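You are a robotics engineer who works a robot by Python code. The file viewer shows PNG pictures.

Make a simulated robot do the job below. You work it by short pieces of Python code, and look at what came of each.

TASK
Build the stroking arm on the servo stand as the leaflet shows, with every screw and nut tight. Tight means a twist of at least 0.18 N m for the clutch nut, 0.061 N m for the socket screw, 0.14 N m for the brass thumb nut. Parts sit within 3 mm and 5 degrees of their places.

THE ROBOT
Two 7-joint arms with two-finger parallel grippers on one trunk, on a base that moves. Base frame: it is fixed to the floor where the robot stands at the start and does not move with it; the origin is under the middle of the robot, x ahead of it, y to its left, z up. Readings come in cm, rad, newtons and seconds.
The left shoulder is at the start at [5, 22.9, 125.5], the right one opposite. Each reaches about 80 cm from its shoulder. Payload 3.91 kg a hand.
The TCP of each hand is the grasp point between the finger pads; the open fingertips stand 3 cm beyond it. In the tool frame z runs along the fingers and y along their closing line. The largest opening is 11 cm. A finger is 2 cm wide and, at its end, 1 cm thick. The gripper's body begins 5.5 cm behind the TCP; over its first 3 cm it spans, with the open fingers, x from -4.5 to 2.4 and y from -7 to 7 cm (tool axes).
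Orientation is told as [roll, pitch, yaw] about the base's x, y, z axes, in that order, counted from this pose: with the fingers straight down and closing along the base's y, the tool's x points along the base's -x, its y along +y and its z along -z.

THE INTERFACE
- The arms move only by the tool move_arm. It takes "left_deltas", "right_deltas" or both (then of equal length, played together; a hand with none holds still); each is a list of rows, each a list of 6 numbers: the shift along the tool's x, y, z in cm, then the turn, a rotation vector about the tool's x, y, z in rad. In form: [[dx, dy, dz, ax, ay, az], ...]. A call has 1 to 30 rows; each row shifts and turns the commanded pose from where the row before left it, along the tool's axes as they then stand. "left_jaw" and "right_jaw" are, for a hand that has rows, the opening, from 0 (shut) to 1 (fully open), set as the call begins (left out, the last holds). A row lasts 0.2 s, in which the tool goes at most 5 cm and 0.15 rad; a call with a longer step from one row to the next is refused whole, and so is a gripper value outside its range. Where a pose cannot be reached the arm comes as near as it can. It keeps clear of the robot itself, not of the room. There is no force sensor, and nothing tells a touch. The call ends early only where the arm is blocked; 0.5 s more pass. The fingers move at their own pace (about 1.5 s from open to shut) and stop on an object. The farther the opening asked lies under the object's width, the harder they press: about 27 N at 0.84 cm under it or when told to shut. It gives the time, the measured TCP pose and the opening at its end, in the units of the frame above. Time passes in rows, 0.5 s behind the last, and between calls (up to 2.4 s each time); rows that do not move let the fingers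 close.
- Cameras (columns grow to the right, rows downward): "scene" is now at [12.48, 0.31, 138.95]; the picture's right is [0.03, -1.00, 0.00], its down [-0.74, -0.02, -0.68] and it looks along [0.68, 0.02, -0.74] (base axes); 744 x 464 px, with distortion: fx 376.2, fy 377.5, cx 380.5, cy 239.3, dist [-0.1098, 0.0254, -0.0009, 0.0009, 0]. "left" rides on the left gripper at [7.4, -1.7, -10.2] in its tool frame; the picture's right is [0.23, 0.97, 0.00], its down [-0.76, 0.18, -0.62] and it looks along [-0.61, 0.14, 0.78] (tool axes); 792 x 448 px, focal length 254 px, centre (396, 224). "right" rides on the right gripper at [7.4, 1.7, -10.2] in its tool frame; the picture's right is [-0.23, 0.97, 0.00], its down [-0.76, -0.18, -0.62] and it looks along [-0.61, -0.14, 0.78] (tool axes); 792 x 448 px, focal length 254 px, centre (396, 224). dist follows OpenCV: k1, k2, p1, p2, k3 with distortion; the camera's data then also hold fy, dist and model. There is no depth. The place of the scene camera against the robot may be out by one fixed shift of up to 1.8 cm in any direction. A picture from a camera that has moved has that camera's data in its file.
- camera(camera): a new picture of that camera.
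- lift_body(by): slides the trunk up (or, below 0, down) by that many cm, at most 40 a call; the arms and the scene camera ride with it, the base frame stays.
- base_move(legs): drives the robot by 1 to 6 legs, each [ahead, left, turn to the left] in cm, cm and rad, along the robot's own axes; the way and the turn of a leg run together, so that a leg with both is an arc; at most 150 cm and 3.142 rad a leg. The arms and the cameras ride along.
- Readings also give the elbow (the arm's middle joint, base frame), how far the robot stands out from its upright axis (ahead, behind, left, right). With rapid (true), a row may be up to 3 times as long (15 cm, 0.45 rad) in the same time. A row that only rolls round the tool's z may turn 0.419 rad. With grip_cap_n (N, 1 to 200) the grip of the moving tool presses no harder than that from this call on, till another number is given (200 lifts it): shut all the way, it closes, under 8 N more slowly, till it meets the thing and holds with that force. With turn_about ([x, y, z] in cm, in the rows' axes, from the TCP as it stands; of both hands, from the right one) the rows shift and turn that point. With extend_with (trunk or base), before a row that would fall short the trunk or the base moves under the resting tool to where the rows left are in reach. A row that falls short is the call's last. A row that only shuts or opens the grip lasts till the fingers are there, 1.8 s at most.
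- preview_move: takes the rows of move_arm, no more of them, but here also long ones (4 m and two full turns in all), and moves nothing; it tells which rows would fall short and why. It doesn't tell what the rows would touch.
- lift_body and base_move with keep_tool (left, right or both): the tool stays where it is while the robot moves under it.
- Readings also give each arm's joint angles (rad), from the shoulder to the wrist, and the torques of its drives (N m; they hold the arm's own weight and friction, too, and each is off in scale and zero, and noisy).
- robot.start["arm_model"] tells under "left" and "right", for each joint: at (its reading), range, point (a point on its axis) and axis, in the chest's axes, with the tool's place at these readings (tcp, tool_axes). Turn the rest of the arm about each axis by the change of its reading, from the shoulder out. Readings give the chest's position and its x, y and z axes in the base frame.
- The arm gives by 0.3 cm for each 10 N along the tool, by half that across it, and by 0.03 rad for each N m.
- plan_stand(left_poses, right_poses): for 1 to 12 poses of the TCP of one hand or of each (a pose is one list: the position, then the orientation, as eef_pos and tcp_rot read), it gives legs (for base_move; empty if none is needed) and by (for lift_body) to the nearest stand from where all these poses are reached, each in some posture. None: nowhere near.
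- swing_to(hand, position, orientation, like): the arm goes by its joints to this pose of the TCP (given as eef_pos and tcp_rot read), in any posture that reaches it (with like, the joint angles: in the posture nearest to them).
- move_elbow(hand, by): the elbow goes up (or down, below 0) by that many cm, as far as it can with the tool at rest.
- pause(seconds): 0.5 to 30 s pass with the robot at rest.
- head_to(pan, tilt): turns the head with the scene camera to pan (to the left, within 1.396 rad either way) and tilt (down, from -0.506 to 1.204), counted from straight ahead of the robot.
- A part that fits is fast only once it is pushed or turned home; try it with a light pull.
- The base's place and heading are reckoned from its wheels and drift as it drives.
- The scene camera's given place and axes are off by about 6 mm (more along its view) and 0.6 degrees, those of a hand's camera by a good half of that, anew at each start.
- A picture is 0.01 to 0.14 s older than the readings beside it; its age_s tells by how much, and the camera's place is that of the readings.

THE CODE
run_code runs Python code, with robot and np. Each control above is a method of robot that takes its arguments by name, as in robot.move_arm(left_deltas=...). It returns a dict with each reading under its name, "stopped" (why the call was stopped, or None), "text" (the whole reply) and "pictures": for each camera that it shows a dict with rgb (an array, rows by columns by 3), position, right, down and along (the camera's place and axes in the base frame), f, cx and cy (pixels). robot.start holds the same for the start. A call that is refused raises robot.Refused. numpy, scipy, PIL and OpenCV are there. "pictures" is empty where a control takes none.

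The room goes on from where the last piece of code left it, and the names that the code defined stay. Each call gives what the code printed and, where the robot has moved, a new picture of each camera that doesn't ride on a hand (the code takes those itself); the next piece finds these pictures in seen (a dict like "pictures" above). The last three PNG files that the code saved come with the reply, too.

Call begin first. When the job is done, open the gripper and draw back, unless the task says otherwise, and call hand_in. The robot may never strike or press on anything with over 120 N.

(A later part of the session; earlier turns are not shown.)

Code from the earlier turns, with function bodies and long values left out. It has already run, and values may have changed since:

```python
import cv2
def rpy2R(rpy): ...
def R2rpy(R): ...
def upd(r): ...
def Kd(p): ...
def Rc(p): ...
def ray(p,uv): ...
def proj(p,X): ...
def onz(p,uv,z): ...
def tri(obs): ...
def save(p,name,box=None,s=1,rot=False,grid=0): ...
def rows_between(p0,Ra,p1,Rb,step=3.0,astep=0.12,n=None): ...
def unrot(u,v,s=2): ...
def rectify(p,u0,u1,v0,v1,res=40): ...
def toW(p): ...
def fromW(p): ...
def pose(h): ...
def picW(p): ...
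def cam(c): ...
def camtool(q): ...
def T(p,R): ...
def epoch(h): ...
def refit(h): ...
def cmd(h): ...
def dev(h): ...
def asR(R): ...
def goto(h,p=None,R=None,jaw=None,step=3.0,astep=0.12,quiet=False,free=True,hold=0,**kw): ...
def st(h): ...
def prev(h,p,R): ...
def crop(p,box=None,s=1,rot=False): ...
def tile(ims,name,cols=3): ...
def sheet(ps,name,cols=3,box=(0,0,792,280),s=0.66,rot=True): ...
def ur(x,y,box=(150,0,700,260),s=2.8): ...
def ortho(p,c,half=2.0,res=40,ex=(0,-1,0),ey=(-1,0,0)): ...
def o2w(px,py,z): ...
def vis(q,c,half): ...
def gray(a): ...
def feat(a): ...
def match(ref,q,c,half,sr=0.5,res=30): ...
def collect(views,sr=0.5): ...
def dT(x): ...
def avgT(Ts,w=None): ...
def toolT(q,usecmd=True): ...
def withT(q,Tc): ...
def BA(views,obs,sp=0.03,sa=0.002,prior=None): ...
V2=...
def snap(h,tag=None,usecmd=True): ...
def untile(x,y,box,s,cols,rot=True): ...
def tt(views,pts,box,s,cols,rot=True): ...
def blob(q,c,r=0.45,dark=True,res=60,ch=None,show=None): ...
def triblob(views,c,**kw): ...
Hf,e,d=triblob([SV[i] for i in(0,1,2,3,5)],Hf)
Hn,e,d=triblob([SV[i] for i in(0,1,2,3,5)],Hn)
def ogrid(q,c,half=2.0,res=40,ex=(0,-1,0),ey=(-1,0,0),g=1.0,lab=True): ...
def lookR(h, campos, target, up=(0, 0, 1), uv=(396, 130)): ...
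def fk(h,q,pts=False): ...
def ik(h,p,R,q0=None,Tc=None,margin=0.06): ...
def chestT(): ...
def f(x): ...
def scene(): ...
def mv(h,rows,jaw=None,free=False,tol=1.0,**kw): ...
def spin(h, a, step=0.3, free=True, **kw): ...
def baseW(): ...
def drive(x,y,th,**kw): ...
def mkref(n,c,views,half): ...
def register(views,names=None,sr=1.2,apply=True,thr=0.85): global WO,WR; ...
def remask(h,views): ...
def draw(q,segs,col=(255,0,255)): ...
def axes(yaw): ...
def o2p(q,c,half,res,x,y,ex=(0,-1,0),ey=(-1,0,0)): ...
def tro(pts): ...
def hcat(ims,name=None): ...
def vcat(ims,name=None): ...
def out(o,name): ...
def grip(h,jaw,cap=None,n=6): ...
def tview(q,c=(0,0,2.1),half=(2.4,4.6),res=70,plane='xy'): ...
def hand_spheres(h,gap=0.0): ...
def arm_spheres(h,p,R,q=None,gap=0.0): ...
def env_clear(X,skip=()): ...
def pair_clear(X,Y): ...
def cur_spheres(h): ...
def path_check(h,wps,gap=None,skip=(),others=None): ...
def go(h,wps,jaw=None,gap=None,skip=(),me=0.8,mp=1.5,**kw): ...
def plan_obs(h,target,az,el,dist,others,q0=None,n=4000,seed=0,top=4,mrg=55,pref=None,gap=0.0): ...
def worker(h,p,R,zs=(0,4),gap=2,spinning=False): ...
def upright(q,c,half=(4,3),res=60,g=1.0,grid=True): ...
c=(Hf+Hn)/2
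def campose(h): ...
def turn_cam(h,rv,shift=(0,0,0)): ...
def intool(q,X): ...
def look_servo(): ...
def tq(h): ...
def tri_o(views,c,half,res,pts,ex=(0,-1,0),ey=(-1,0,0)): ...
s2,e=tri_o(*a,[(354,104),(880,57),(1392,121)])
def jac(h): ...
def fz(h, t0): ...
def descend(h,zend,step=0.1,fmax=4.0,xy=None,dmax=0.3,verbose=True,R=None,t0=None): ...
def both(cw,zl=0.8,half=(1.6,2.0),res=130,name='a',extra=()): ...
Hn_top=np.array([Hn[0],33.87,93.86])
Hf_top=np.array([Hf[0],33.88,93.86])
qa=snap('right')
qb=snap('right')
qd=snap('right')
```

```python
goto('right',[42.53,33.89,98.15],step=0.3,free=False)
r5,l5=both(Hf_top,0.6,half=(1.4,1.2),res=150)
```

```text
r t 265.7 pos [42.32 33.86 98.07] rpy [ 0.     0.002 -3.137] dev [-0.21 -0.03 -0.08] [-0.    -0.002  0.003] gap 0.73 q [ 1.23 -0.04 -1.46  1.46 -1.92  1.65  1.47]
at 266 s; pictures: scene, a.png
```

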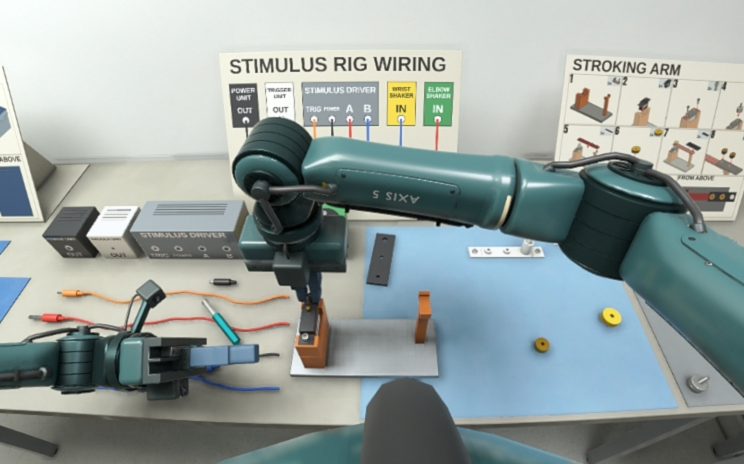

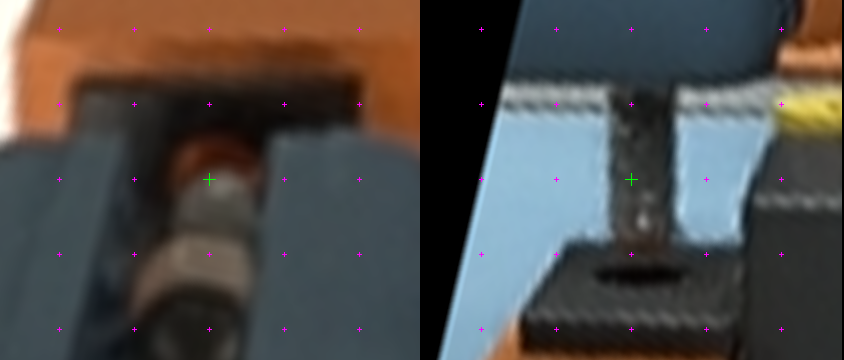

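```python
goto('right',[42.55,33.89,98.05],step=0.3,free=False)
descend('right',97.55,step=0.1,fmax=2.5)
la=snap('left')
grip('right',0.1,n=4); lb=snap('left'); grip('right',0.17,n=2)
goto('right',[42.55,33.89,100.5],step=0.8); l=snap('left')
goto('right',[36,33.89,102],step=1.5,jaw=0.6,hold=3); r=snap('right')
vcat([hcat([upright(q,Hf_top+[0,0,.6],(1.4,1.2),130,g=0.5) for q in(la,lb)]+[ogrid(r,c+[0,0,1.1],(4,1.2),100,(-1,0,0),(0,1,0))]),ogrid(l,c+[0,0,1],(4.6,1.6),150,(-1,0,0),(0,0,-1),g=0.5)],'a')
```

```text
r t 266.1 pos [42.57 34.01 98.04] rpy [ 0.     0.002 -3.139] dev [ 0.02  0.12 -0.01] [-0.    -0.002  0.001] gap 0.73 q [ 1.23 -0.04 -1.46  1.45 -1.92  1.65  1.46]
descend [(97.95, 98.01, -0.0), (97.85, 97.87, 0.8), (97.75, 97.72, 0.7), (97.65, 97.71, 0.9), (97.55, 97.75, 1.8)]
r t 269.5 pos [42.43 33.89 97.76] rpy [ 0.     0.002 -3.137] dev [-0.12 -0.    0.21] [-0.    -0.002  0.003] gap 1.15 q [ 1.23 -0.04 -1.47  1.45 -1.93  1.64  1.46]
r t 270.3 pos [42.43 33.89 97.76] rpy [ 0.     0.002 -3.137] dev [-0.12 -0.    0.21] [-0.    -0.002  0.003] gap 1.84 q [ 1.23 -0.04 -1.47  1.45 -1.93  1.64  1.46]
r t 271.5 pos [ 42.33  33.85 100.53] rpy [ 0.     0.002 -3.139] dev [-0.21 -0.04  0.03] [-0.    -0.002  0.001] gap 1.84 q [ 1.27 -0.04 -1.43  1.48 -1.89  1.69  1.48]
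r t 273.2 pos [ 36.01  33.87 102.02] rpy [-0.001  0.    -3.137] dev [ 0.01 -0.02  0.02] [0.001 0.    0.003] gap 6.56 q [ 1.28 -0.04 -1.46  1.7  -1.84  1.72  1.7 ]
at 273 s; pictures: scene, a.png
```

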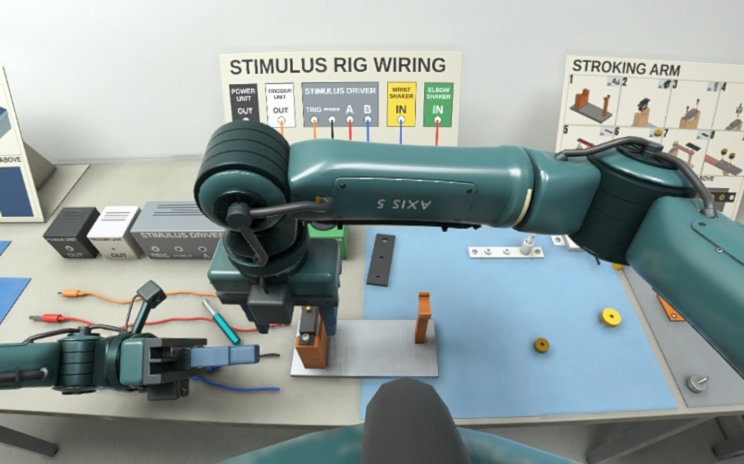

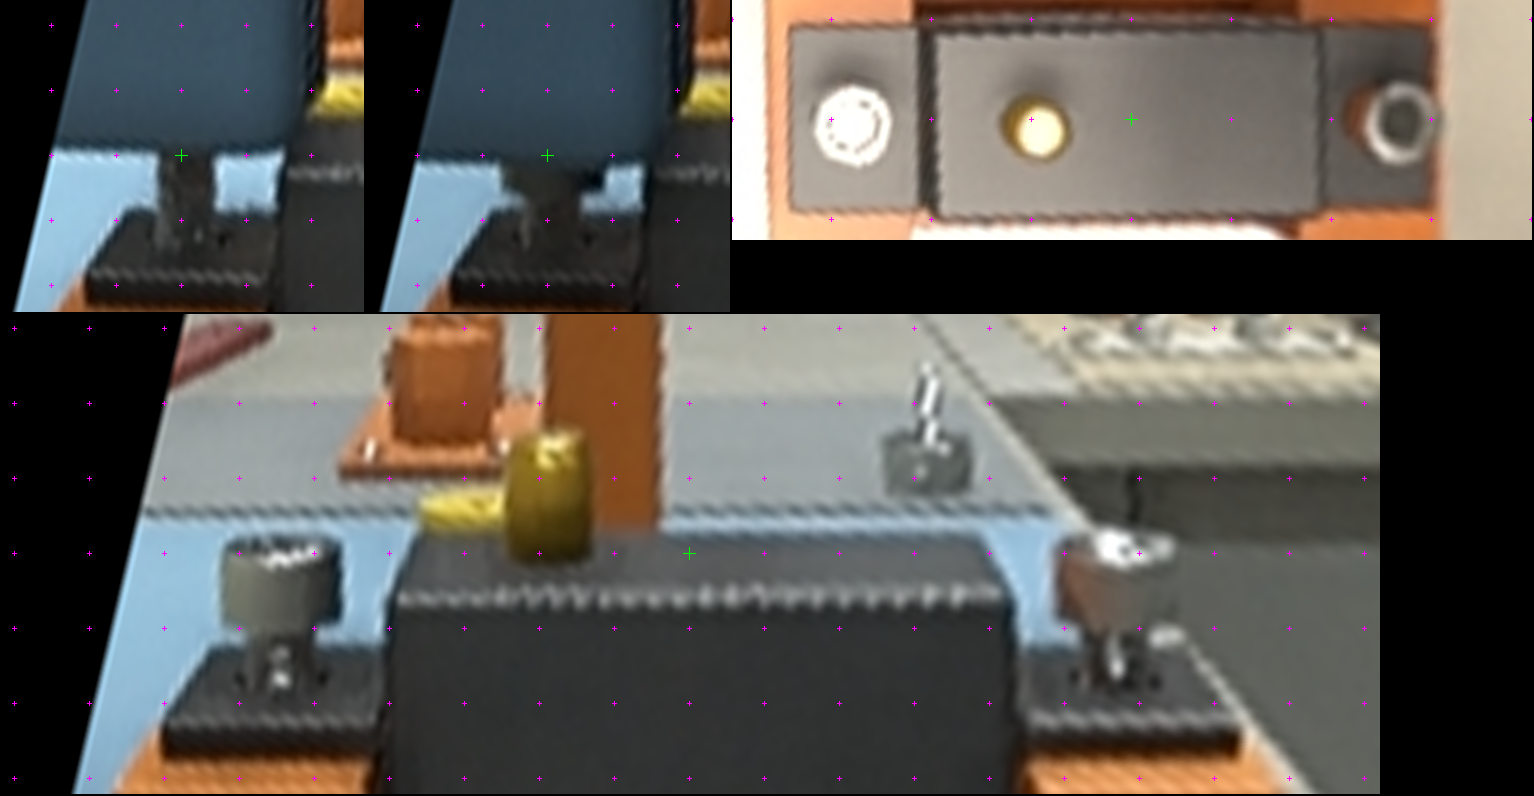

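```python
go('right',[([42,26,105],[0,0,-3.14]),([50,0,104],[0,0,-3.14]),([55,-13,97],[0,0,-3.14])],jaw=0.5); KV=[snap('right')]
go('right',[([58,-11,97],[0,0,-1.57])]); KV.append(snap('right'))
kc=np.array([59.5,-12.5,86.8])
hcat([ogrid(q,kc,(3.6,6),52) for q in KV+[V2[3],V2[14]]],'a')
```

```text
env 4.8 post | other arm 4.3 | ik 0.00 q [ 1.21  0.94 -1.33  1.36 -1.76  1.48  0.4 ] | every row is in reach
r t 278.7 pos [ 55.06 -13.05  96.85] rpy [-0.003 -0.001 -3.138] dev [ 0.05 -0.05 -0.14] [0.003 0.001 0.002] gap 5.45 q [ 1.2   0.95 -1.31  1.37 -1.77  1.49  0.4 ]
env 6.8 brush | other arm 32.8 | ik 0.00 q [ 1.27  0.83 -1.38  1.23 -1.75  1.47 -1.18] | every row is in reach
r t 281.8 pos [ 58.12 -10.98  97.05] rpy [-0.003  0.006 -1.575] dev [0.12 0.03 0.05] [ 0.006  0.003 -0.005] gap 5.45 q [ 1.26  0.83 -1.36  1.23 -1.75  1.48 -1.18]
at 282 s; pictures: scene, a.png
```

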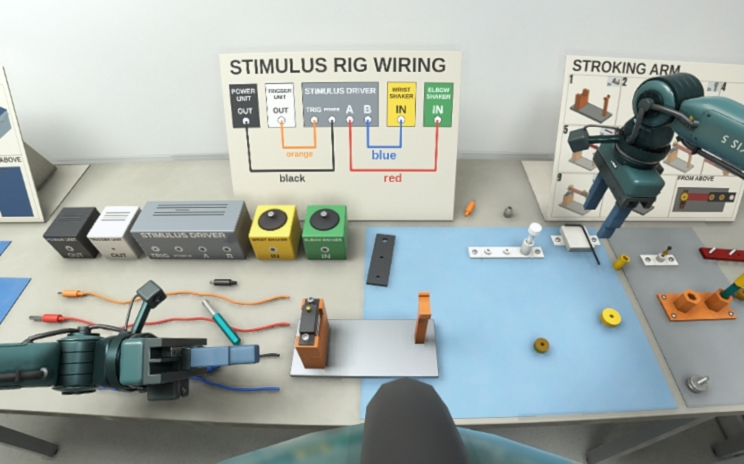

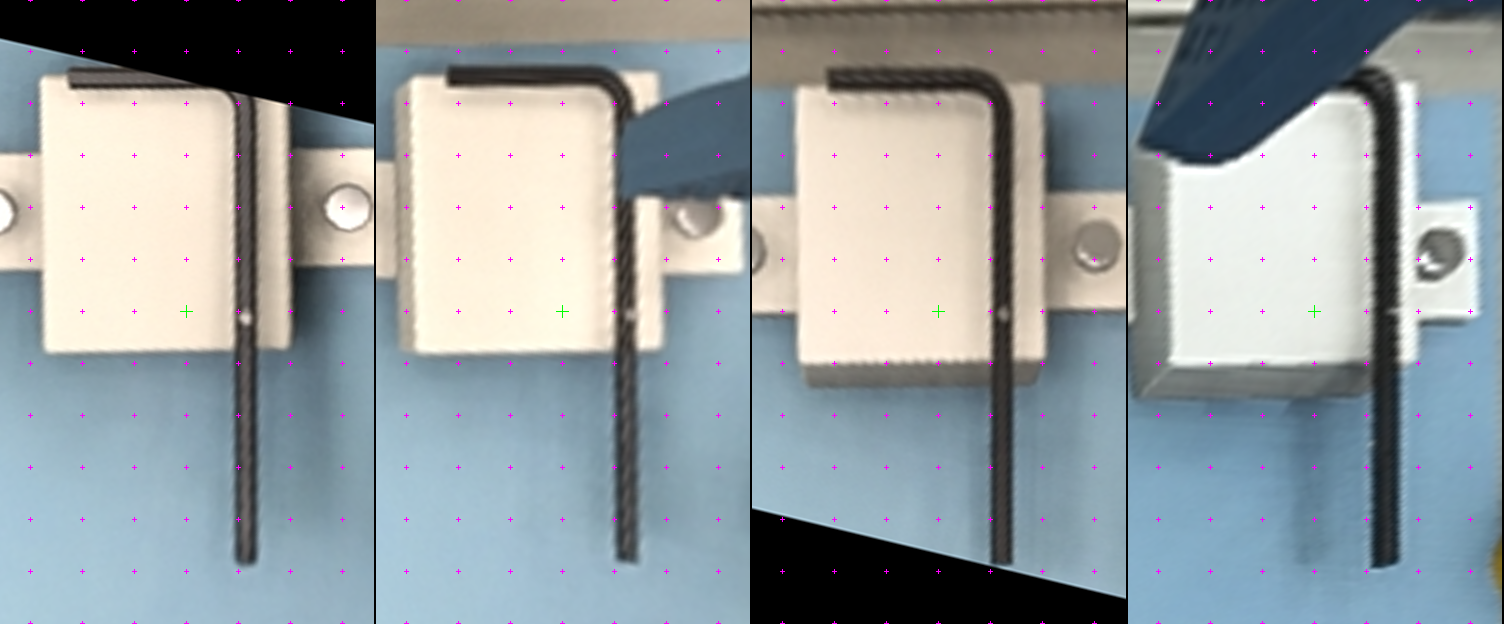

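```python
a=(KV+[V2[3],V2[14]],kc,(3.6,6),52)
print(tri_o(*a,[(245,318),(629,314),(1003,314)]),tri_o(*a,[(245,562),(627,561),(1002,563),(1385,564)]),tri_o(*a,[(70,78),(448,75),(829,79)]))
def RA(az,el=0.0):
    z=np.array([np.cos(az)*np.cos(el),np.sin(az)*np.cos(el),-np.sin(el)]); y=np.cross(z,[0,0,1]);y/=np.linalg.norm(y); return np.c_[np.cross(y,z),y,z]
go('right',[([56.4,-13.66,95],[0,0,-3.14]),],jaw=0.16)
for az in(1.57,1.2,0.9):
    path_check('right',[([48,-5,104],[0,0,-3.14]),([45,4,103],[0,0,az-np.pi]),([42,8,97],RA(az))],gap=0.4)
```

```text
(array([ 59.411, -13.68 ,  86.961]), [0.054, 0.044, 0.051]) (array([ 54.668, -13.698,  86.881]), [0.086, 0.051, 0.026, 0.094]) (array([ 64.015, -10.314,  86.774]), [0.066, 0.04, 0.077])
env 6.7 bench | other arm 32.8 | ik 0.00 q [ 1.17  0.89 -1.29  1.25 -1.8   1.46  0.34] | every row is in reach
r t 285.0 pos [ 56.25 -13.68  95.12] rpy [-0.005  0.001  3.137] dev [-0.14 -0.02  0.12] [ 0.005 -0.001 -0.006] gap 1.75 q [ 1.19  0.9  -1.33  1.26 -1.77  1.44  0.36]
env 5.8 bench | other arm 28.4 | ik 0.00 q [ 0.38  0.93 -0.86  1.58 -0.45  1.1  -1.94] | every row is in reach
env 5.8 bench | other arm 28.6 | ik 0.00 q [-0.02  0.9  -0.51  1.82 -0.51  0.71 -1.94] | every row is in reach
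env 5.8 bench | other arm 29.0 | ik 0.00 q [ 0.18  1.12 -0.99  1.98 -2.45 -0.43  0.07] | every row is in reach
at 285 s; pictures: scene
```

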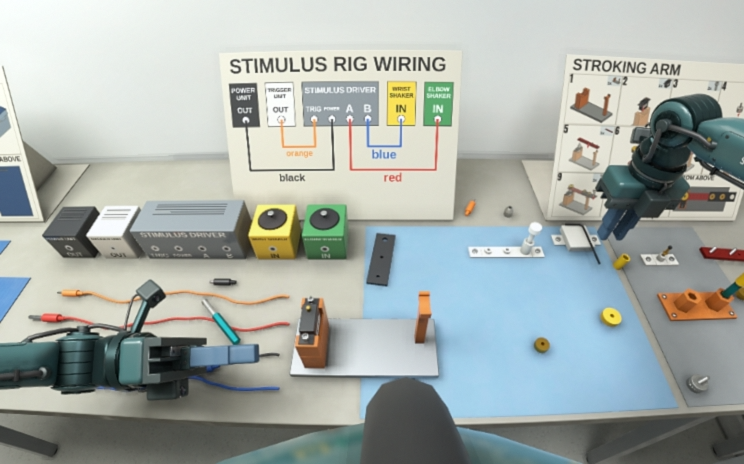

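```python
KEYGRASP=np.array([56.45,-13.69,89.25])
goto('right',KEYGRASP,[0,0,-np.pi],step=0.8); ka=snap('right')
grip('right',0); kb=snap('right')
goto('right',KEYGRASP+[0,0,3],step=0.5); kd=snap('right')
hcat([tview(q,(3,0,2.35),(3.6,5.6),55) for q in(ka,kb,kd)]+[crop(scene(),(550,170,650,290),5)],'a')
```

```text
r t 286.9 pos [ 56.38 -13.71  89.28] rpy [-0.003  0.     3.14 ] dev [-0.06 -0.02  0.03] [ 0.003 -0.    -0.002] gap 1.75 q [ 1.11  0.84 -1.35  1.16 -1.8   1.33  0.32]
r t 288.6 pos [ 56.39 -13.71  89.28] rpy [-0.003  0.     3.14 ] dev [-0.05 -0.02  0.03] [ 0.003 -0.    -0.002] gap 0.32 q [ 1.11  0.84 -1.35  1.16 -1.8   1.33  0.32]
r t 290.5 pos [ 56.33 -13.57  92.27] rpy [-0.003 -0.001  3.14 ] dev [-0.11  0.12  0.02] [ 0.003  0.001 -0.001] gap 0.32 q [ 1.15  0.87 -1.34  1.22 -1.79  1.39  0.34]
scaled a 0.9316037735849056
at 290 s; pictures: scene, a.png
```

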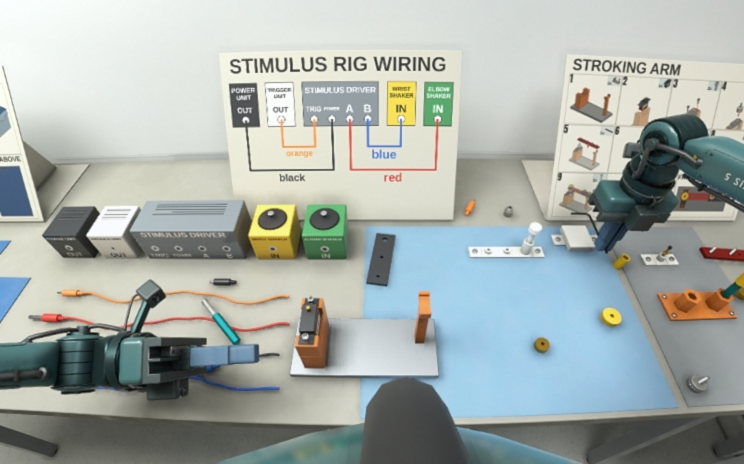

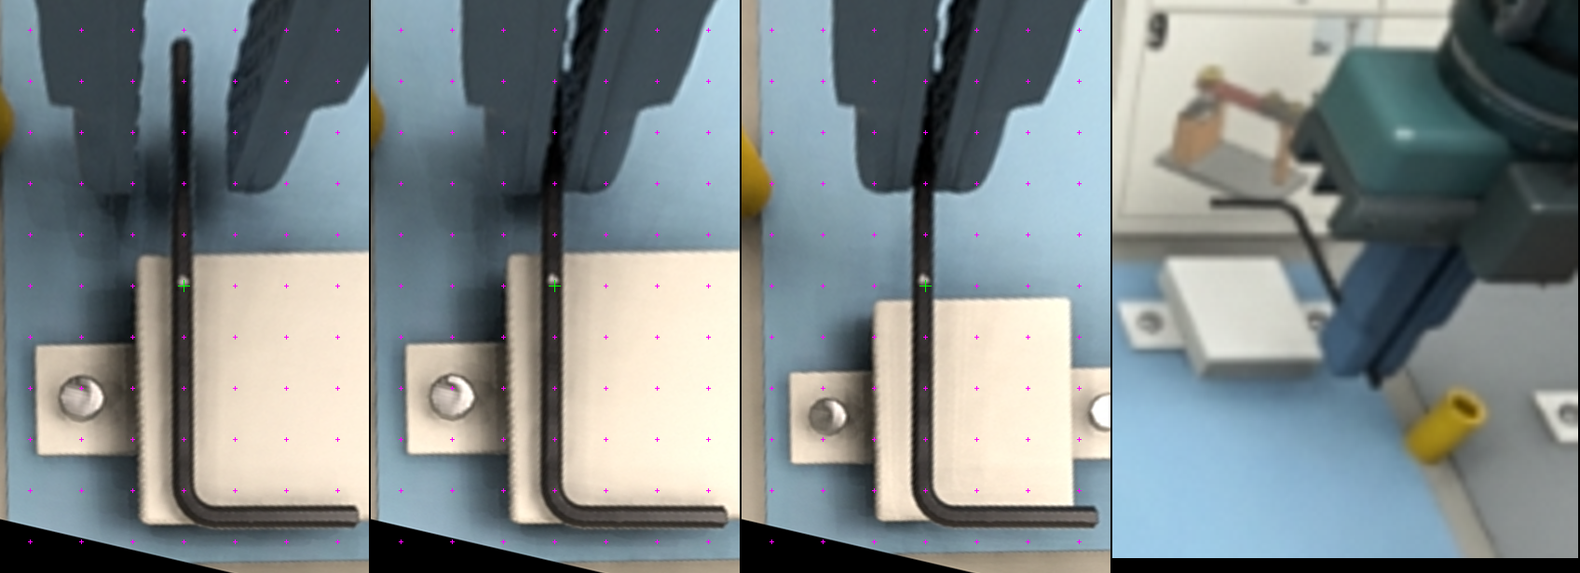

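```python
goto('right',[56,-13,99],step=1.5)
az=1.5
go('right',[([48,-5,104],[0,0,-3.14]),([45,2,103],[0,0,az-np.pi]),([43,6,97],RA(az))],gap=0.4)
HO_A=cmd('right')
p,R=cmd('left')
go('left',[(p+[0,2,9],R),([36,48,112],[0,0,3.1]),([38,46,112],[0,0,1.6]),([42,34,113],[0,0,0])])
ka=snap('right'); Tt=ka['T']
KA=lambda x,y,z:Tt[:3,3]+Tt[:3,:3]@np.array([x,y,z])
print('bend',KA(7.55,0.03,2.35),'tip',KA(-1.8,0.03,2.35),'short end',KA(7.55,-3.35,2.35))
go('left',[([43,16,114],[0,0,0])],jaw=0.25); kl=snap('left'); sc=scene()
seg=[[KA(-1.8,0.03,2.35),KA(7.55,0.03,2.35),KA(7.55,-3.35,2.35)]]
def zoom(q,X,w=60,h=60,s=4,rot=True,segs=None):
    u,v=np.round(proj(q,X)); return crop(draw(q,segs) if segs else q,(u-w,v-h,u+w,v+h),s,rot)
hcat([zoom(kl,KA(4,0,2.35),70,60,5,segs=seg),zoom(sc,KA(4,0,2.35),60,60,5,False,segs=seg)],'a')
```

```text
r t 291.8 pos [ 55.99 -13.01  99.04] rpy [-0.001  0.    -3.141] dev [-0.   -0.01  0.04] [ 0.001 -0.     0.   ] gap 0.32 q [ 1.25  0.93 -1.3   1.35 -1.76  1.53  0.4 ]
env 5.8 bench | other arm 30.6 | ik 0.00 q [ 0.37  0.97 -0.85  1.56 -0.39  1.08 -1.97] | every row is in reach
r t 299.4 pos [43.    6.06 96.89] rpy [2.793 1.566 1.146] dev [ 0.    0.05 -0.1 ] [ 0.004 -0.002 -0.005] gap 0.32 q [ 0.39  0.98 -0.9   1.56 -0.35  1.07 -2.02]
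env 5.8 cables | other arm 26.9 | ik 0.00 q [ 1.69  0.62 -1.49  1.99 -1.42  1.66 -1.76] | every row is in reach
l t 310.5 pos [ 42.03  33.94 112.87] rpy [-0.003  0.     0.002] dev [ 0.03 -0.06 -0.12] [-0.003 -0.     0.002] gap 0.0 q [ 1.65  0.61 -1.44  1.99 -1.44  1.7  -1.75]
bend [ 43.272   8.337 104.549] tip [43.28   8.36  95.199] short end [ 39.901   8.583 104.547]
env 11.2 chest | other arm 14.4 | ik 0.00 q [ 1.69  0.03 -1.47  1.52 -1.46  1.68 -1.64] | every row is in reach
l t 312.4 pos [ 42.99  15.91 113.87] rpy [-0.001  0.     0.002] dev [-0.01 -0.08 -0.12] [-0.001 -0.     0.002] gap 2.79 q [ 1.68  0.02 -1.46  1.52 -1.47  1.69 -1.64]
at 312 s; pictures: scene, a.png
```

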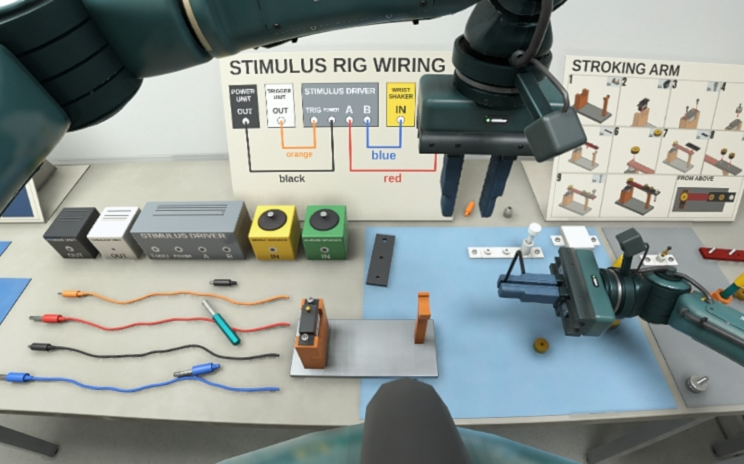

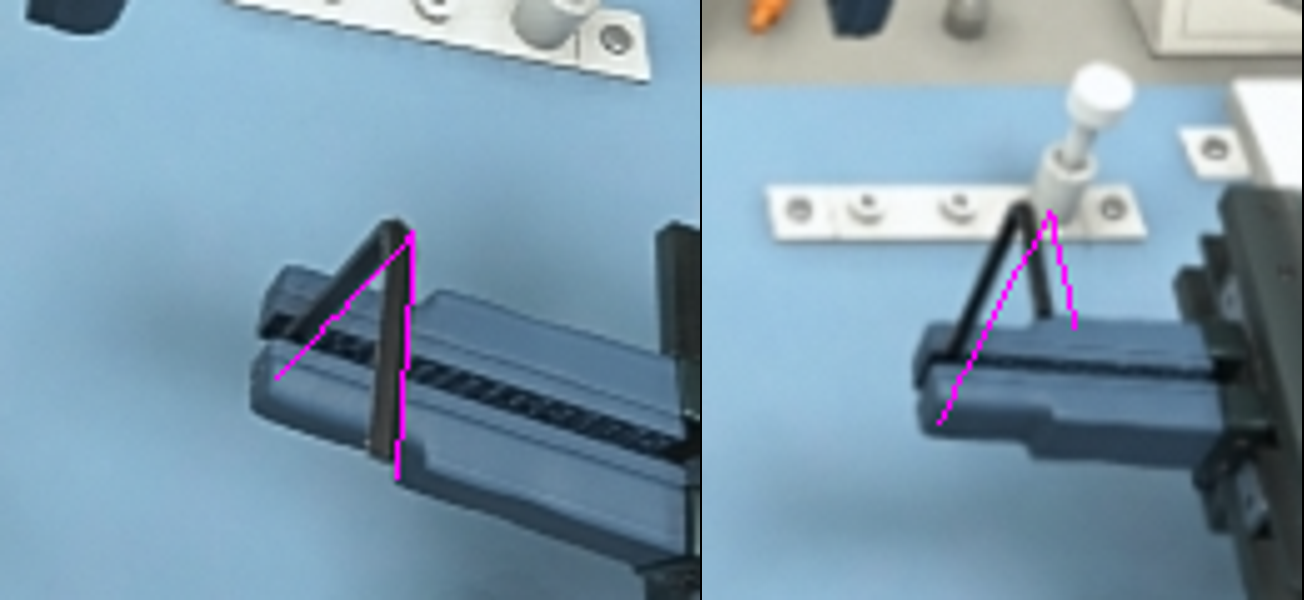

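```python
yb=az-np.pi/2
go('left',[([43.3,8.5,109.5],[0,0,yb])],step=1.5,mp=0.5); kl2=snap('left'); ka=snap('right')
b=KA(7.55,0.03,2.35); ex,ey=axes(yb)
goto('left',[43.3,8.5,106.2],step=0.8); kl3=snap('left'); ka3=snap('right')
hcat([ogrid(kl,b+[-1,0,0],(2,3),80,ex,ey,g=.5),ogrid(kl2,b+[-1,0,0],(2,3),80,ex,ey,g=.5),ogrid(kl3,b+[-1,0,0],(2,3),80,ex,ey,g=.5),ogrid(ka3,b+[0,0,-3.5],(3.8,4.5),70,-ey,(0,0,-1),g=.5)],'a')
```

```text
env 11.8 chest | other arm 8.1 | ik 0.00 q [ 1.62 -0.22 -1.53  1.24 -1.54  1.61 -1.75] | every row is in reach
l t 314.1 pos [ 43.22   8.46 109.58] rpy [ 0.006 -0.004 -0.069] dev [-0.07 -0.04  0.07] [ 0.006 -0.004  0.002] gap 2.79 q [ 1.62 -0.22 -1.53  1.24 -1.54  1.62 -1.75]
l t 315.5 pos [ 43.26   8.48 106.17] rpy [ 0.004 -0.004 -0.067] dev [-0.03 -0.02 -0.02] [ 0.004 -0.004  0.004] gap 2.79 q [ 1.57 -0.22 -1.58  1.25 -1.58  1.56 -1.75]
at 316 s; pictures: scene, a.png
```

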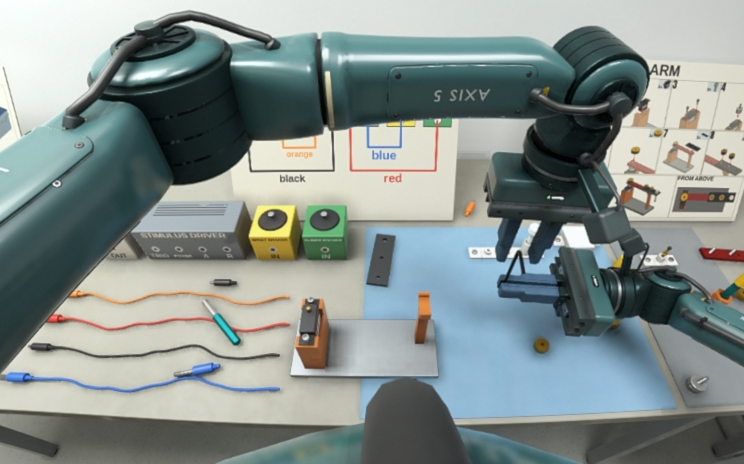

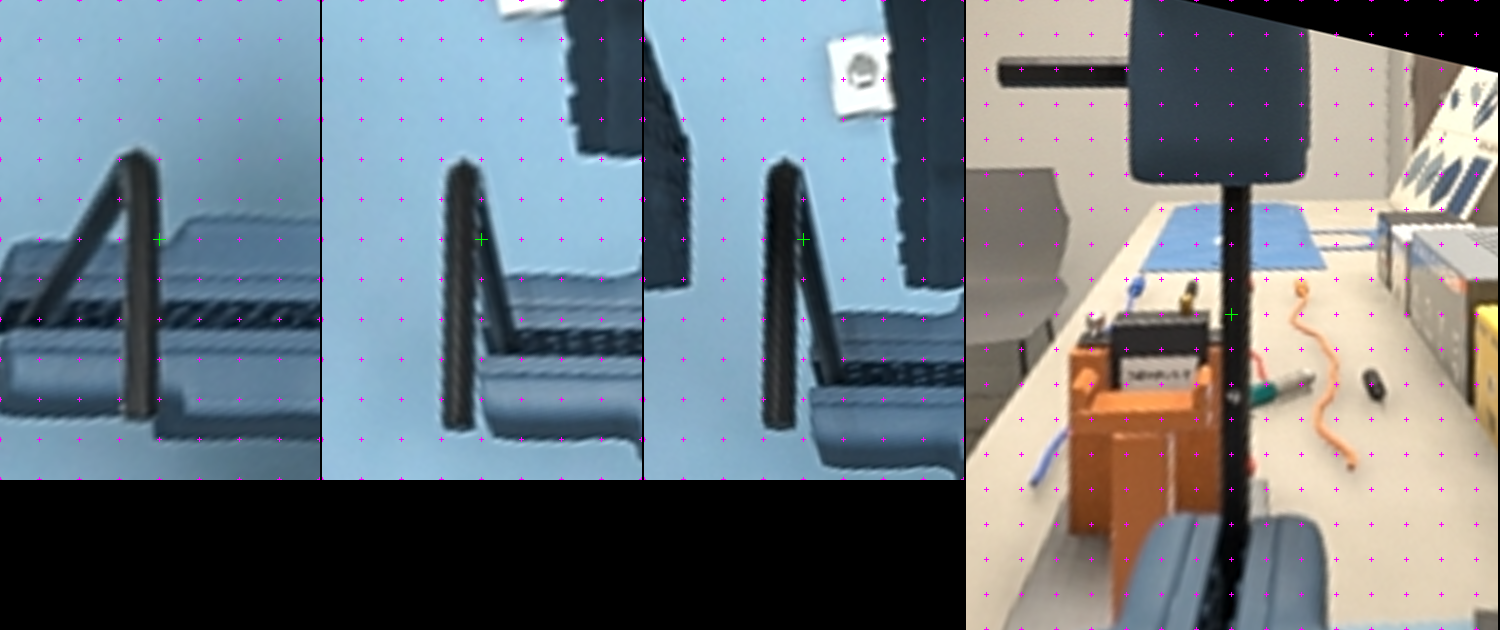

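```python
goto('left',[43.33,8.54,103.6],step=0.6); HO_B=cmd('left')
grip('left',0); kb=snap('right')
grip('right',0.2); kc_=snap('right')
p,R=cmd('right'); goto('right',p-R[:,2]*2.5,step=1); kd=snap('right'); kl4=snap('left')
cB=kl4['T'][:3,3]+kl4['T'][:3,2]*4
hcat([ogrid(kb,cB,(3.8,5),60,-ey,(0,0,-1),g=.5),ogrid(kd,cB,(3.8,5),60,-ey,(0,0,-1),g=.5),tview(kl4,(0,0,5),(2.5,5),60,'yz')],'a')
```

```text
l t 316.9 pos [ 43.38   8.45 103.6 ] rpy [ 0.004 -0.004 -0.067] dev [ 0.04 -0.09  0.  ] [ 0.003 -0.004  0.004] gap 2.79 q [ 1.52 -0.22 -1.62  1.24 -1.61  1.52 -1.75]
l t 319.0 pos [ 43.37   8.55 103.68] rpy [ 0.004 -0.004 -0.069] dev [0.03 0.01 0.08] [ 0.003 -0.004  0.002] gap 0.34 q [ 1.52 -0.22 -1.62  1.24 -1.61  1.52 -1.75]
r t 320.8 pos [43.04  6.11 96.95] rpy [2.772 1.566 1.126] dev [ 0.05  0.1  -0.04] [ 0.004 -0.002 -0.004] gap 2.25 q [ 0.39  0.98 -0.9   1.56 -0.35  1.06 -2.01]
r t 321.9 pos [42.98  3.7  96.95] rpy [2.778 1.567 1.132] dev [ 0.15  0.19 -0.04] [ 0.003 -0.001 -0.004] gap 2.25 q [ 0.38  1.02 -0.88  1.53 -0.33  1.13 -2.03]
at 322 s; pictures: scene, a.png
```

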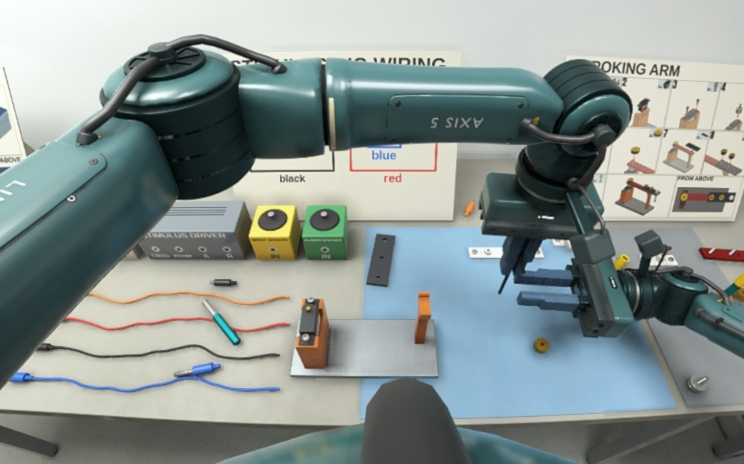

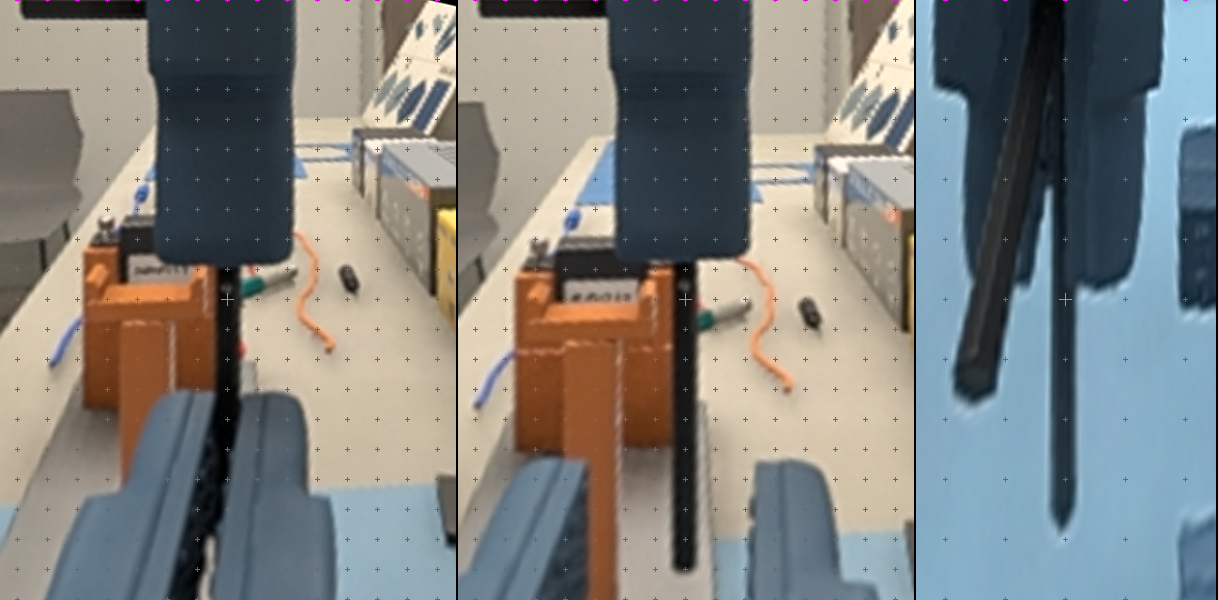

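```python
p,R=cmd('right'); goto('right',p-R[:,2]*4,step=1.5)
go('left',[([43.3,9,110],[0,0,0]),([39.6,33.9,110],[0,0,0])],step=2.5)
Ysp=np.vstack([worker('left',[Hn[0],33.87,102.3],[0,0,0],(0,2),0.4,True),worker('left',[Hf[0],33.87,102.3],[0,0,0],(0,2),0.4,True)])
for azo,el,ds in[(-1.57,0.3,13),(-1.9,0.25,14),(-1.2,0.25,14)]:
    print(azo); OB=plan_obs('right',[39.6,33.85,94.8],azo,el,ds,Ysp,n=5000,top=3,mrg=75,pref=cmd('right')[1])
```

```text
r t 322.9 pos [42.59 -0.45 96.97] rpy [2.649 1.566 1.006] dev [ 0.05  0.03 -0.01] [ 0.004 -0.002 -0.001] gap 2.25 q [ 0.36  1.07 -0.85  1.46 -0.3   1.24 -2.05]
env 8.7 chest | other arm 7.1 | ik 0.00 q [ 1.61  0.63 -1.49  2.09 -1.5   1.64 -1.68] | every row is in reach
l t 326.6 pos [ 39.46  33.95 110.07] rpy [-0.001 -0.001 -0.006] dev [-0.14  0.04  0.07] [-0.001 -0.001 -0.006] gap 0.34 q [ 1.6   0.64 -1.48  2.09 -1.5   1.65 -1.69]
worker q [ 1.46  0.64 -1.61  2.18 -1.71  1.54 -1.6 ] 5.814391560777453e-05
worker q [ 1.47  0.61 -1.6   1.98 -1.68  1.52 -1.77] 3.47615601228228e-05
-1.57
-1.9
-1.2
at 327 s; pictures: scene
```

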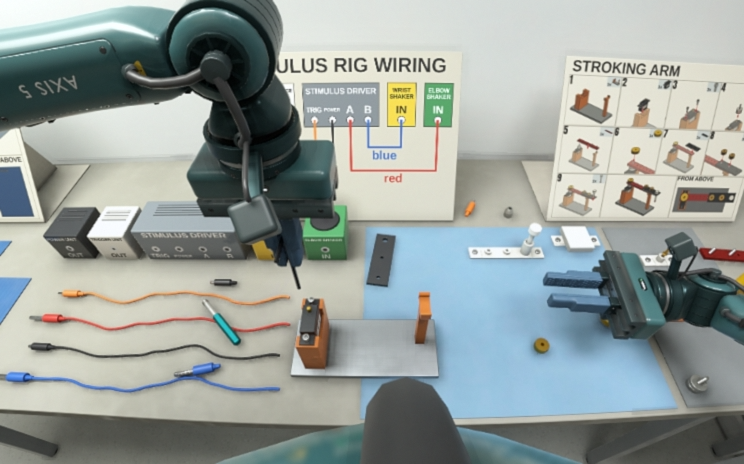

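```python
CAND={}
for azo,el,ds in[(-1.57,0.5,15),(-2.15,0.25,13),(-2.15,0.35,15),(-2.5,0.25,13),(-0.9,0.3,14)]:
    print(azo,el,ds); CAND[(azo,el)]=plan_obs('right',[39.6,33.85,94.8],azo,el,ds,Ysp,n=5000,top=2,mrg=75,pref=cmd('right')[1])
```

```text
-1.57 0.5 15
0 p [ 31.3  30.6 101.8] rpy [-1.88  0.57  3.11] uv [665.  88.] env 1.7 post pair 2.8 q [ 0.57  0.6  -1.37  1.84 -0.17  0.63 -1.29]
1 p [ 31.4  30.7 102.2] rpy [-1.9   0.54  3.08] uv [675.  91.] env 1.7 post pair 2.5 q [ 0.55  0.59 -1.36  1.85 -0.14  0.63 -1.3 ]
-2.15 0.25 13
-2.15 0.35 15
0 p [28.3 31.1 91.3] rpy [-0.02  1.45 -1.36] uv [705.  75.] env 2.2 post pair 7.8 q [ 0.49  0.56 -1.37  1.76 -0.84  0.59 -1.79]
1 p [30.3 32.  91.7] rpy [-0.52  1.47 -2.12] uv [591.  77.] env 2.2 bench pair 7.8 q [ 0.45  0.58 -1.39  1.82 -0.62  0.31 -1.96]
-2.5 0.25 13
-0.9 0.3 14
at 327 s; pictures: none, as the robot has not moved
```

```python
OB=plan_obs('right',[39.6,33.85,94.8],-2.15,0.42,15,Ysp,n=7000,top=3,mrg=75,pref=CAND[(-2.15,0.35)][0][1])
p,R=OB[0]; p0,R0_=cmd('right')
wps=[([33,4,99],R),(p+[-2,-10,4],R),(p+[-1,0,2.5],R),(p,R)]
path_check('right',wps,gap=0)
```

```text
0 p [28.2 30.9 91.9] rpy [-0.31  1.39 -1.64] uv [705.  75.] env 2.3 post pair 6.8 q [ 0.56  0.59 -1.43  1.81 -0.89  0.54 -1.65]
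1 p [29.  31.5 92.2] rpy [-0.31  1.43 -1.74] uv [653.  89.] env 2.7 post pair 6.9 q [ 0.51  0.58 -1.39  1.82 -0.87  0.46 -1.7 ]
2 p [28.1 32.1 93.3] rpy [-1.13  1.49 -2.49] uv [694. 115.] env 2.2 post pair 6.6 q [ 0.47  0.55 -1.35  1.77 -0.74  0.58 -1.81]
env 1.2 chest | other arm 11.2 | ik 0.00 q [ 0.46  0.57 -1.31  1.81 -1.03  0.61 -1.56] | every row is in reach
at 327 s; pictures: scene
```

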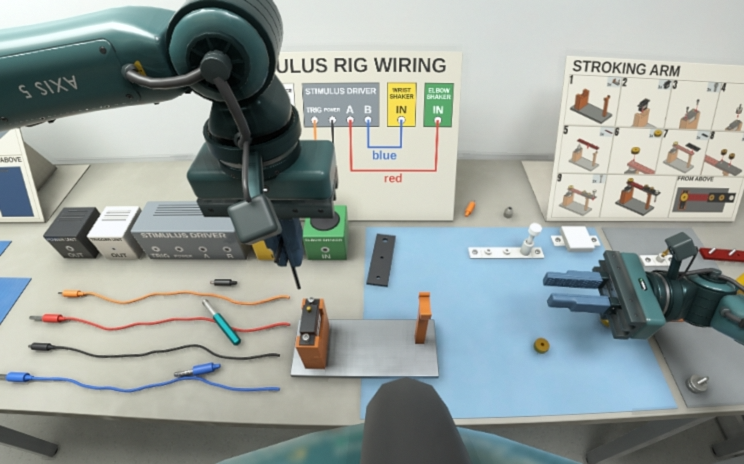

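```python
grip('right',0,n=3)
go('right',[([33,4,99],R),(p+[0,-12,4],R),(p+[0,0,2.5],R),(p,R)],gap=0,step=2.5); OBS_R=cmd('right')
ro=snap('right')
Sn=np.array([36.87,33.88,94.66]); Sf=np.array([42.38,33.88,94.66])
go('left',[([Sn[0],Sn[1],103.9],[0,0,-0.6])],step=1.5)
ims=[];RV=[]
for i in range(4):
    if i: spin('left',-np.pi/2)
    r=snap('right'); l=snap('left'); RV.append((r,l)); ims.append(upright(r,Sn+[0,0,0.6],(1.0,1.5),150,g=0.5)); st('left')
hcat(ims,'a'); save(RV[0][0],'b',(500,0,792,200),3,True)
```

```text
r t 327.7 pos [42.63 -0.42 97.01] rpy [2.805 1.567 1.16 ] dev [0.09 0.06 0.03] [ 0.003 -0.001 -0.003] gap 0.0 q [ 0.36  1.06 -0.85  1.46 -0.3   1.24 -2.05]
env 2.1 post | other arm 10.7 | ik 0.00 q [ 0.47  0.57 -1.31  1.81 -1.03  0.61 -1.56] | every row is in reach
r t 333.2 pos [28.17 31.01 92.01] rpy [-0.324  1.398 -1.661] dev [-0.01  0.13  0.07] [ 0.005  0.002 -0.004] gap 0.0 q [ 0.48  0.57 -1.32  1.81 -1.01  0.6  -1.57]
env 6.6 chest | other arm 7.9 | ik 0.00 q [ 1.5   0.64 -1.59  2.18 -1.66  1.55 -2.2 ] | every row is in reach
l t 334.7 pos [ 36.81  34.01 103.97] rpy [ 0.001 -0.003 -0.605] dev [-0.05  0.12  0.07] [-0.001 -0.003 -0.005] gap 0.34 q [ 1.5   0.65 -1.59  2.19 -1.66  1.55 -2.2 ]
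l t 334.7 pos [ 36.81  34.01 103.97] rpy [ 0.001 -0.003 -0.605] dev [-0.05  0.12  0.07] [-0.001 -0.003 -0.005] gap 0.34 q [ 1.5   0.65 -1.59  2.19 -1.66  1.55 -2.2 ]
l t 336.4 pos [ 36.86  33.71 103.97] rpy [ 0.001 -0.003  0.966] dev [-0.01 -0.17  0.06] [ 0.003 -0.001 -0.005] gap 0.34 q [ 1.45  0.64 -1.55  2.19 -1.68  1.59 -0.63]
l t 338.0 pos [ 36.86  33.72 104.  ] rpy [0.003 0.002 2.54 ] dev [-0.01 -0.15  0.09] [-0.004  0.    -0.001] gap 0.34 q [ 1.4   0.64 -1.49  2.19 -1.7   1.62  0.93]
l t 339.8 pos [ 36.68  33.97 103.79] rpy [ 0.002  0.001 -2.17 ] dev [-0.18  0.09 -0.12] [-0.    -0.002  0.001] gap 0.34 q [ 1.37  0.64 -1.45  2.19 -1.7   1.66  2.5 ]
at 340 s; pictures: scene, a.png, b.png
```

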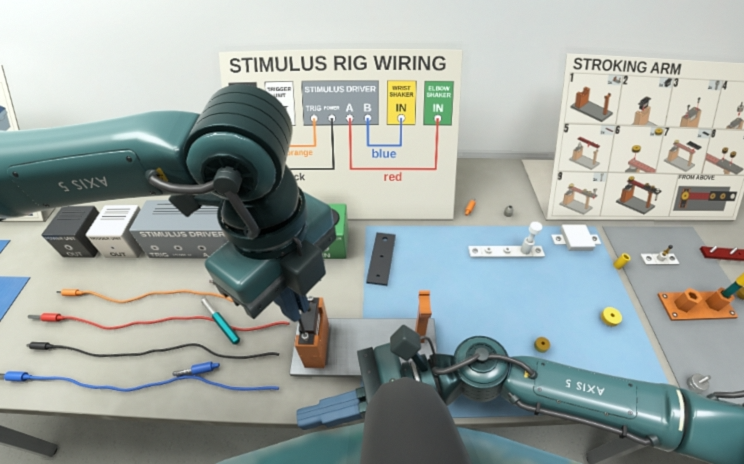

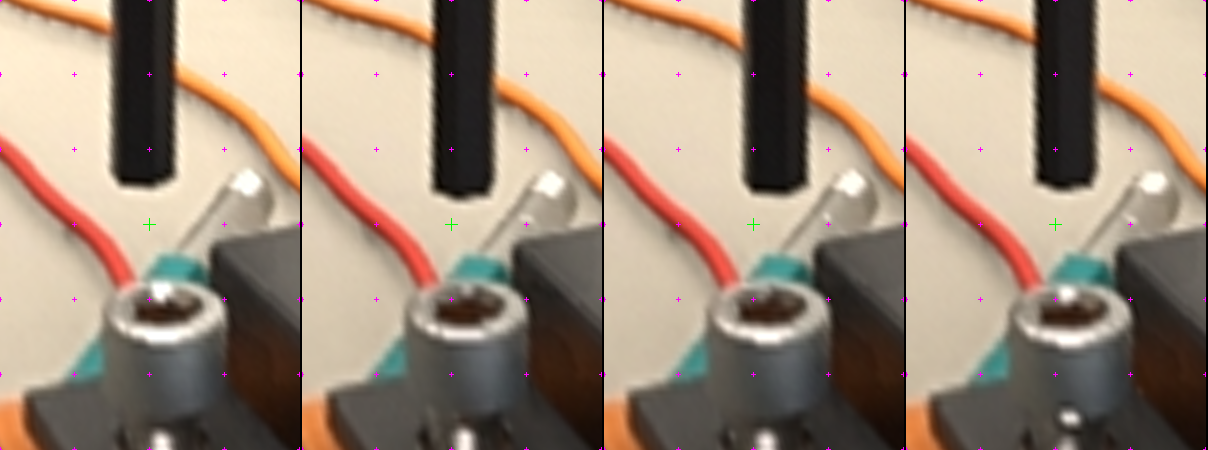

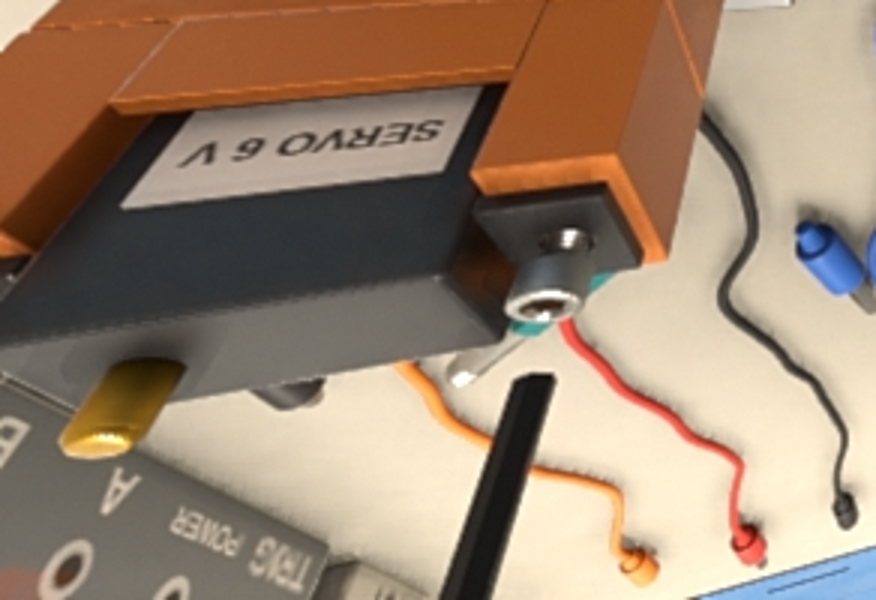

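```python
def ownview(l,X,half=1.0,res=150,g=0.5):
    R=l['T'][:3,:3]; ey=R[:,0]*[1,1,0]; ey/=np.linalg.norm(ey); ex=np.cross([0,0,1],ey)
    return ogrid(l,X,half,res,ex,ey,g)
vcat([hcat([ogrid(l,Sn,1.0,150,g=0.5) for r,l in RV]),hcat([tview(l,(0,0,8.4),(1,1),150) for r,l in RV])],'a')
```

```text
at 340 s; pictures: a.png
```

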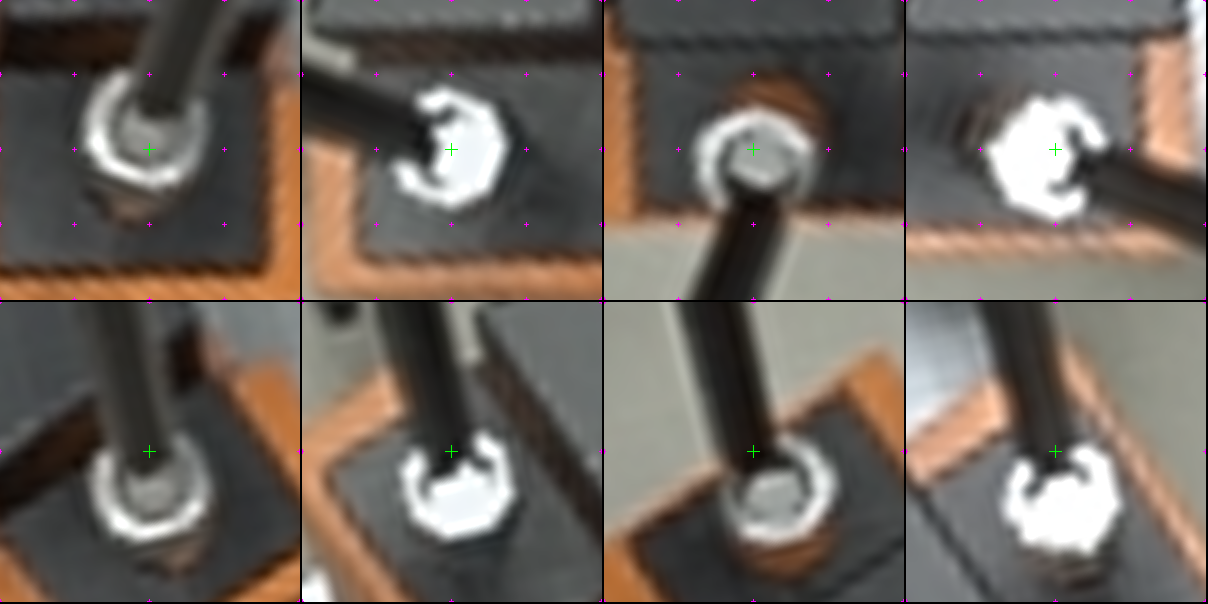

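```python
RO=RV[0][0]
def obs():
    q=cam('right'); z=dict(RO); z['rgb']=q['rgb']; return z
def udir(X):
    d=np.array(X)-RO['position'];d[2]=0;d/=np.linalg.norm(d); return np.cross(d,[0,0,1]),d
def keypos(r,X,z0=0.45,z1=1.2):
    a=upright(r,X+[0,0,0.6],(1.0,1.5),150,grid=False).astype(float).max(2)
    rows=range(int(224.5-(z1-.6)*150),int(224.5-(z0-.6)*150)); cs=[]
    for j in rows:
        m=(a[j]<62).astype(np.uint8); n,lab,s_,cen=cv2.connectedComponentsWithStats(m[None])
        k=[i for i in range(1,n) if 45<s_[i,2]<75]
        if k: cs.append(cen[k[0]][0])
    return (np.median(cs)-149.5)/150 if cs else np.nan
def kview(X,name='a',half=(0.9,1.1)):
    r=obs(); l=snap('left',usecmd=False); ims=[upright(r,X+[0,0,0.2],half,170,g=0.5),ownview(l,X,half,170)]
    if name: hcat(ims,name)
    print('key u %.3f'%keypos(r,X)); return ims
spin('left',(-2.17+2*np.pi)-2.75)
goto('left',[Sn[0],Sn[1],103.3],[0,0,2.75],step=0.3)
_=kview(Sn)
```

```text
l t 342.1 pos [ 36.77  33.9  103.26] rpy [0.001 0.    2.753] dev [-0.09  0.02 -0.04] [-0.001  0.     0.003] gap 0.34 q [ 1.39  0.64 -1.51  2.19 -1.71  1.62  1.15]
key u 0.097
at 342 s; pictures: scene, a.png
```

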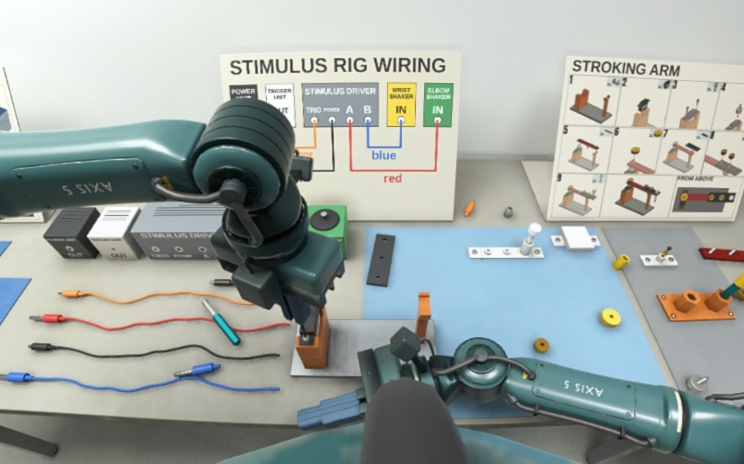

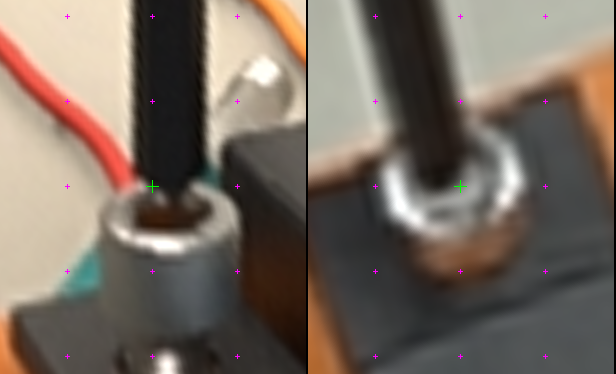

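```python
def nudge(h,d,**kw):
    p,R=cmd(h); goto(h,p+np.array(d,float),free=False,quiet=True,**kw)
nudge('left',0.09*np.array([0.38,0.92,0])); i1=kview(Sn,None)
descend('left',102.7,step=0.08,fmax=2.5)
i2=kview(Sn,None); hcat(i1+i2,'a')
```

```text
key u 0.073
descend [(103.22, 103.16, -0.0), (103.14, 103.21, 0.6), (103.06, 103.14, -1.6), (102.98, 103.14, -0.8), (102.9, 103.04, 1.9), (102.82, 103.04, 5.1)]
key u 0.160
at 345 s; pictures: scene, a.png
```

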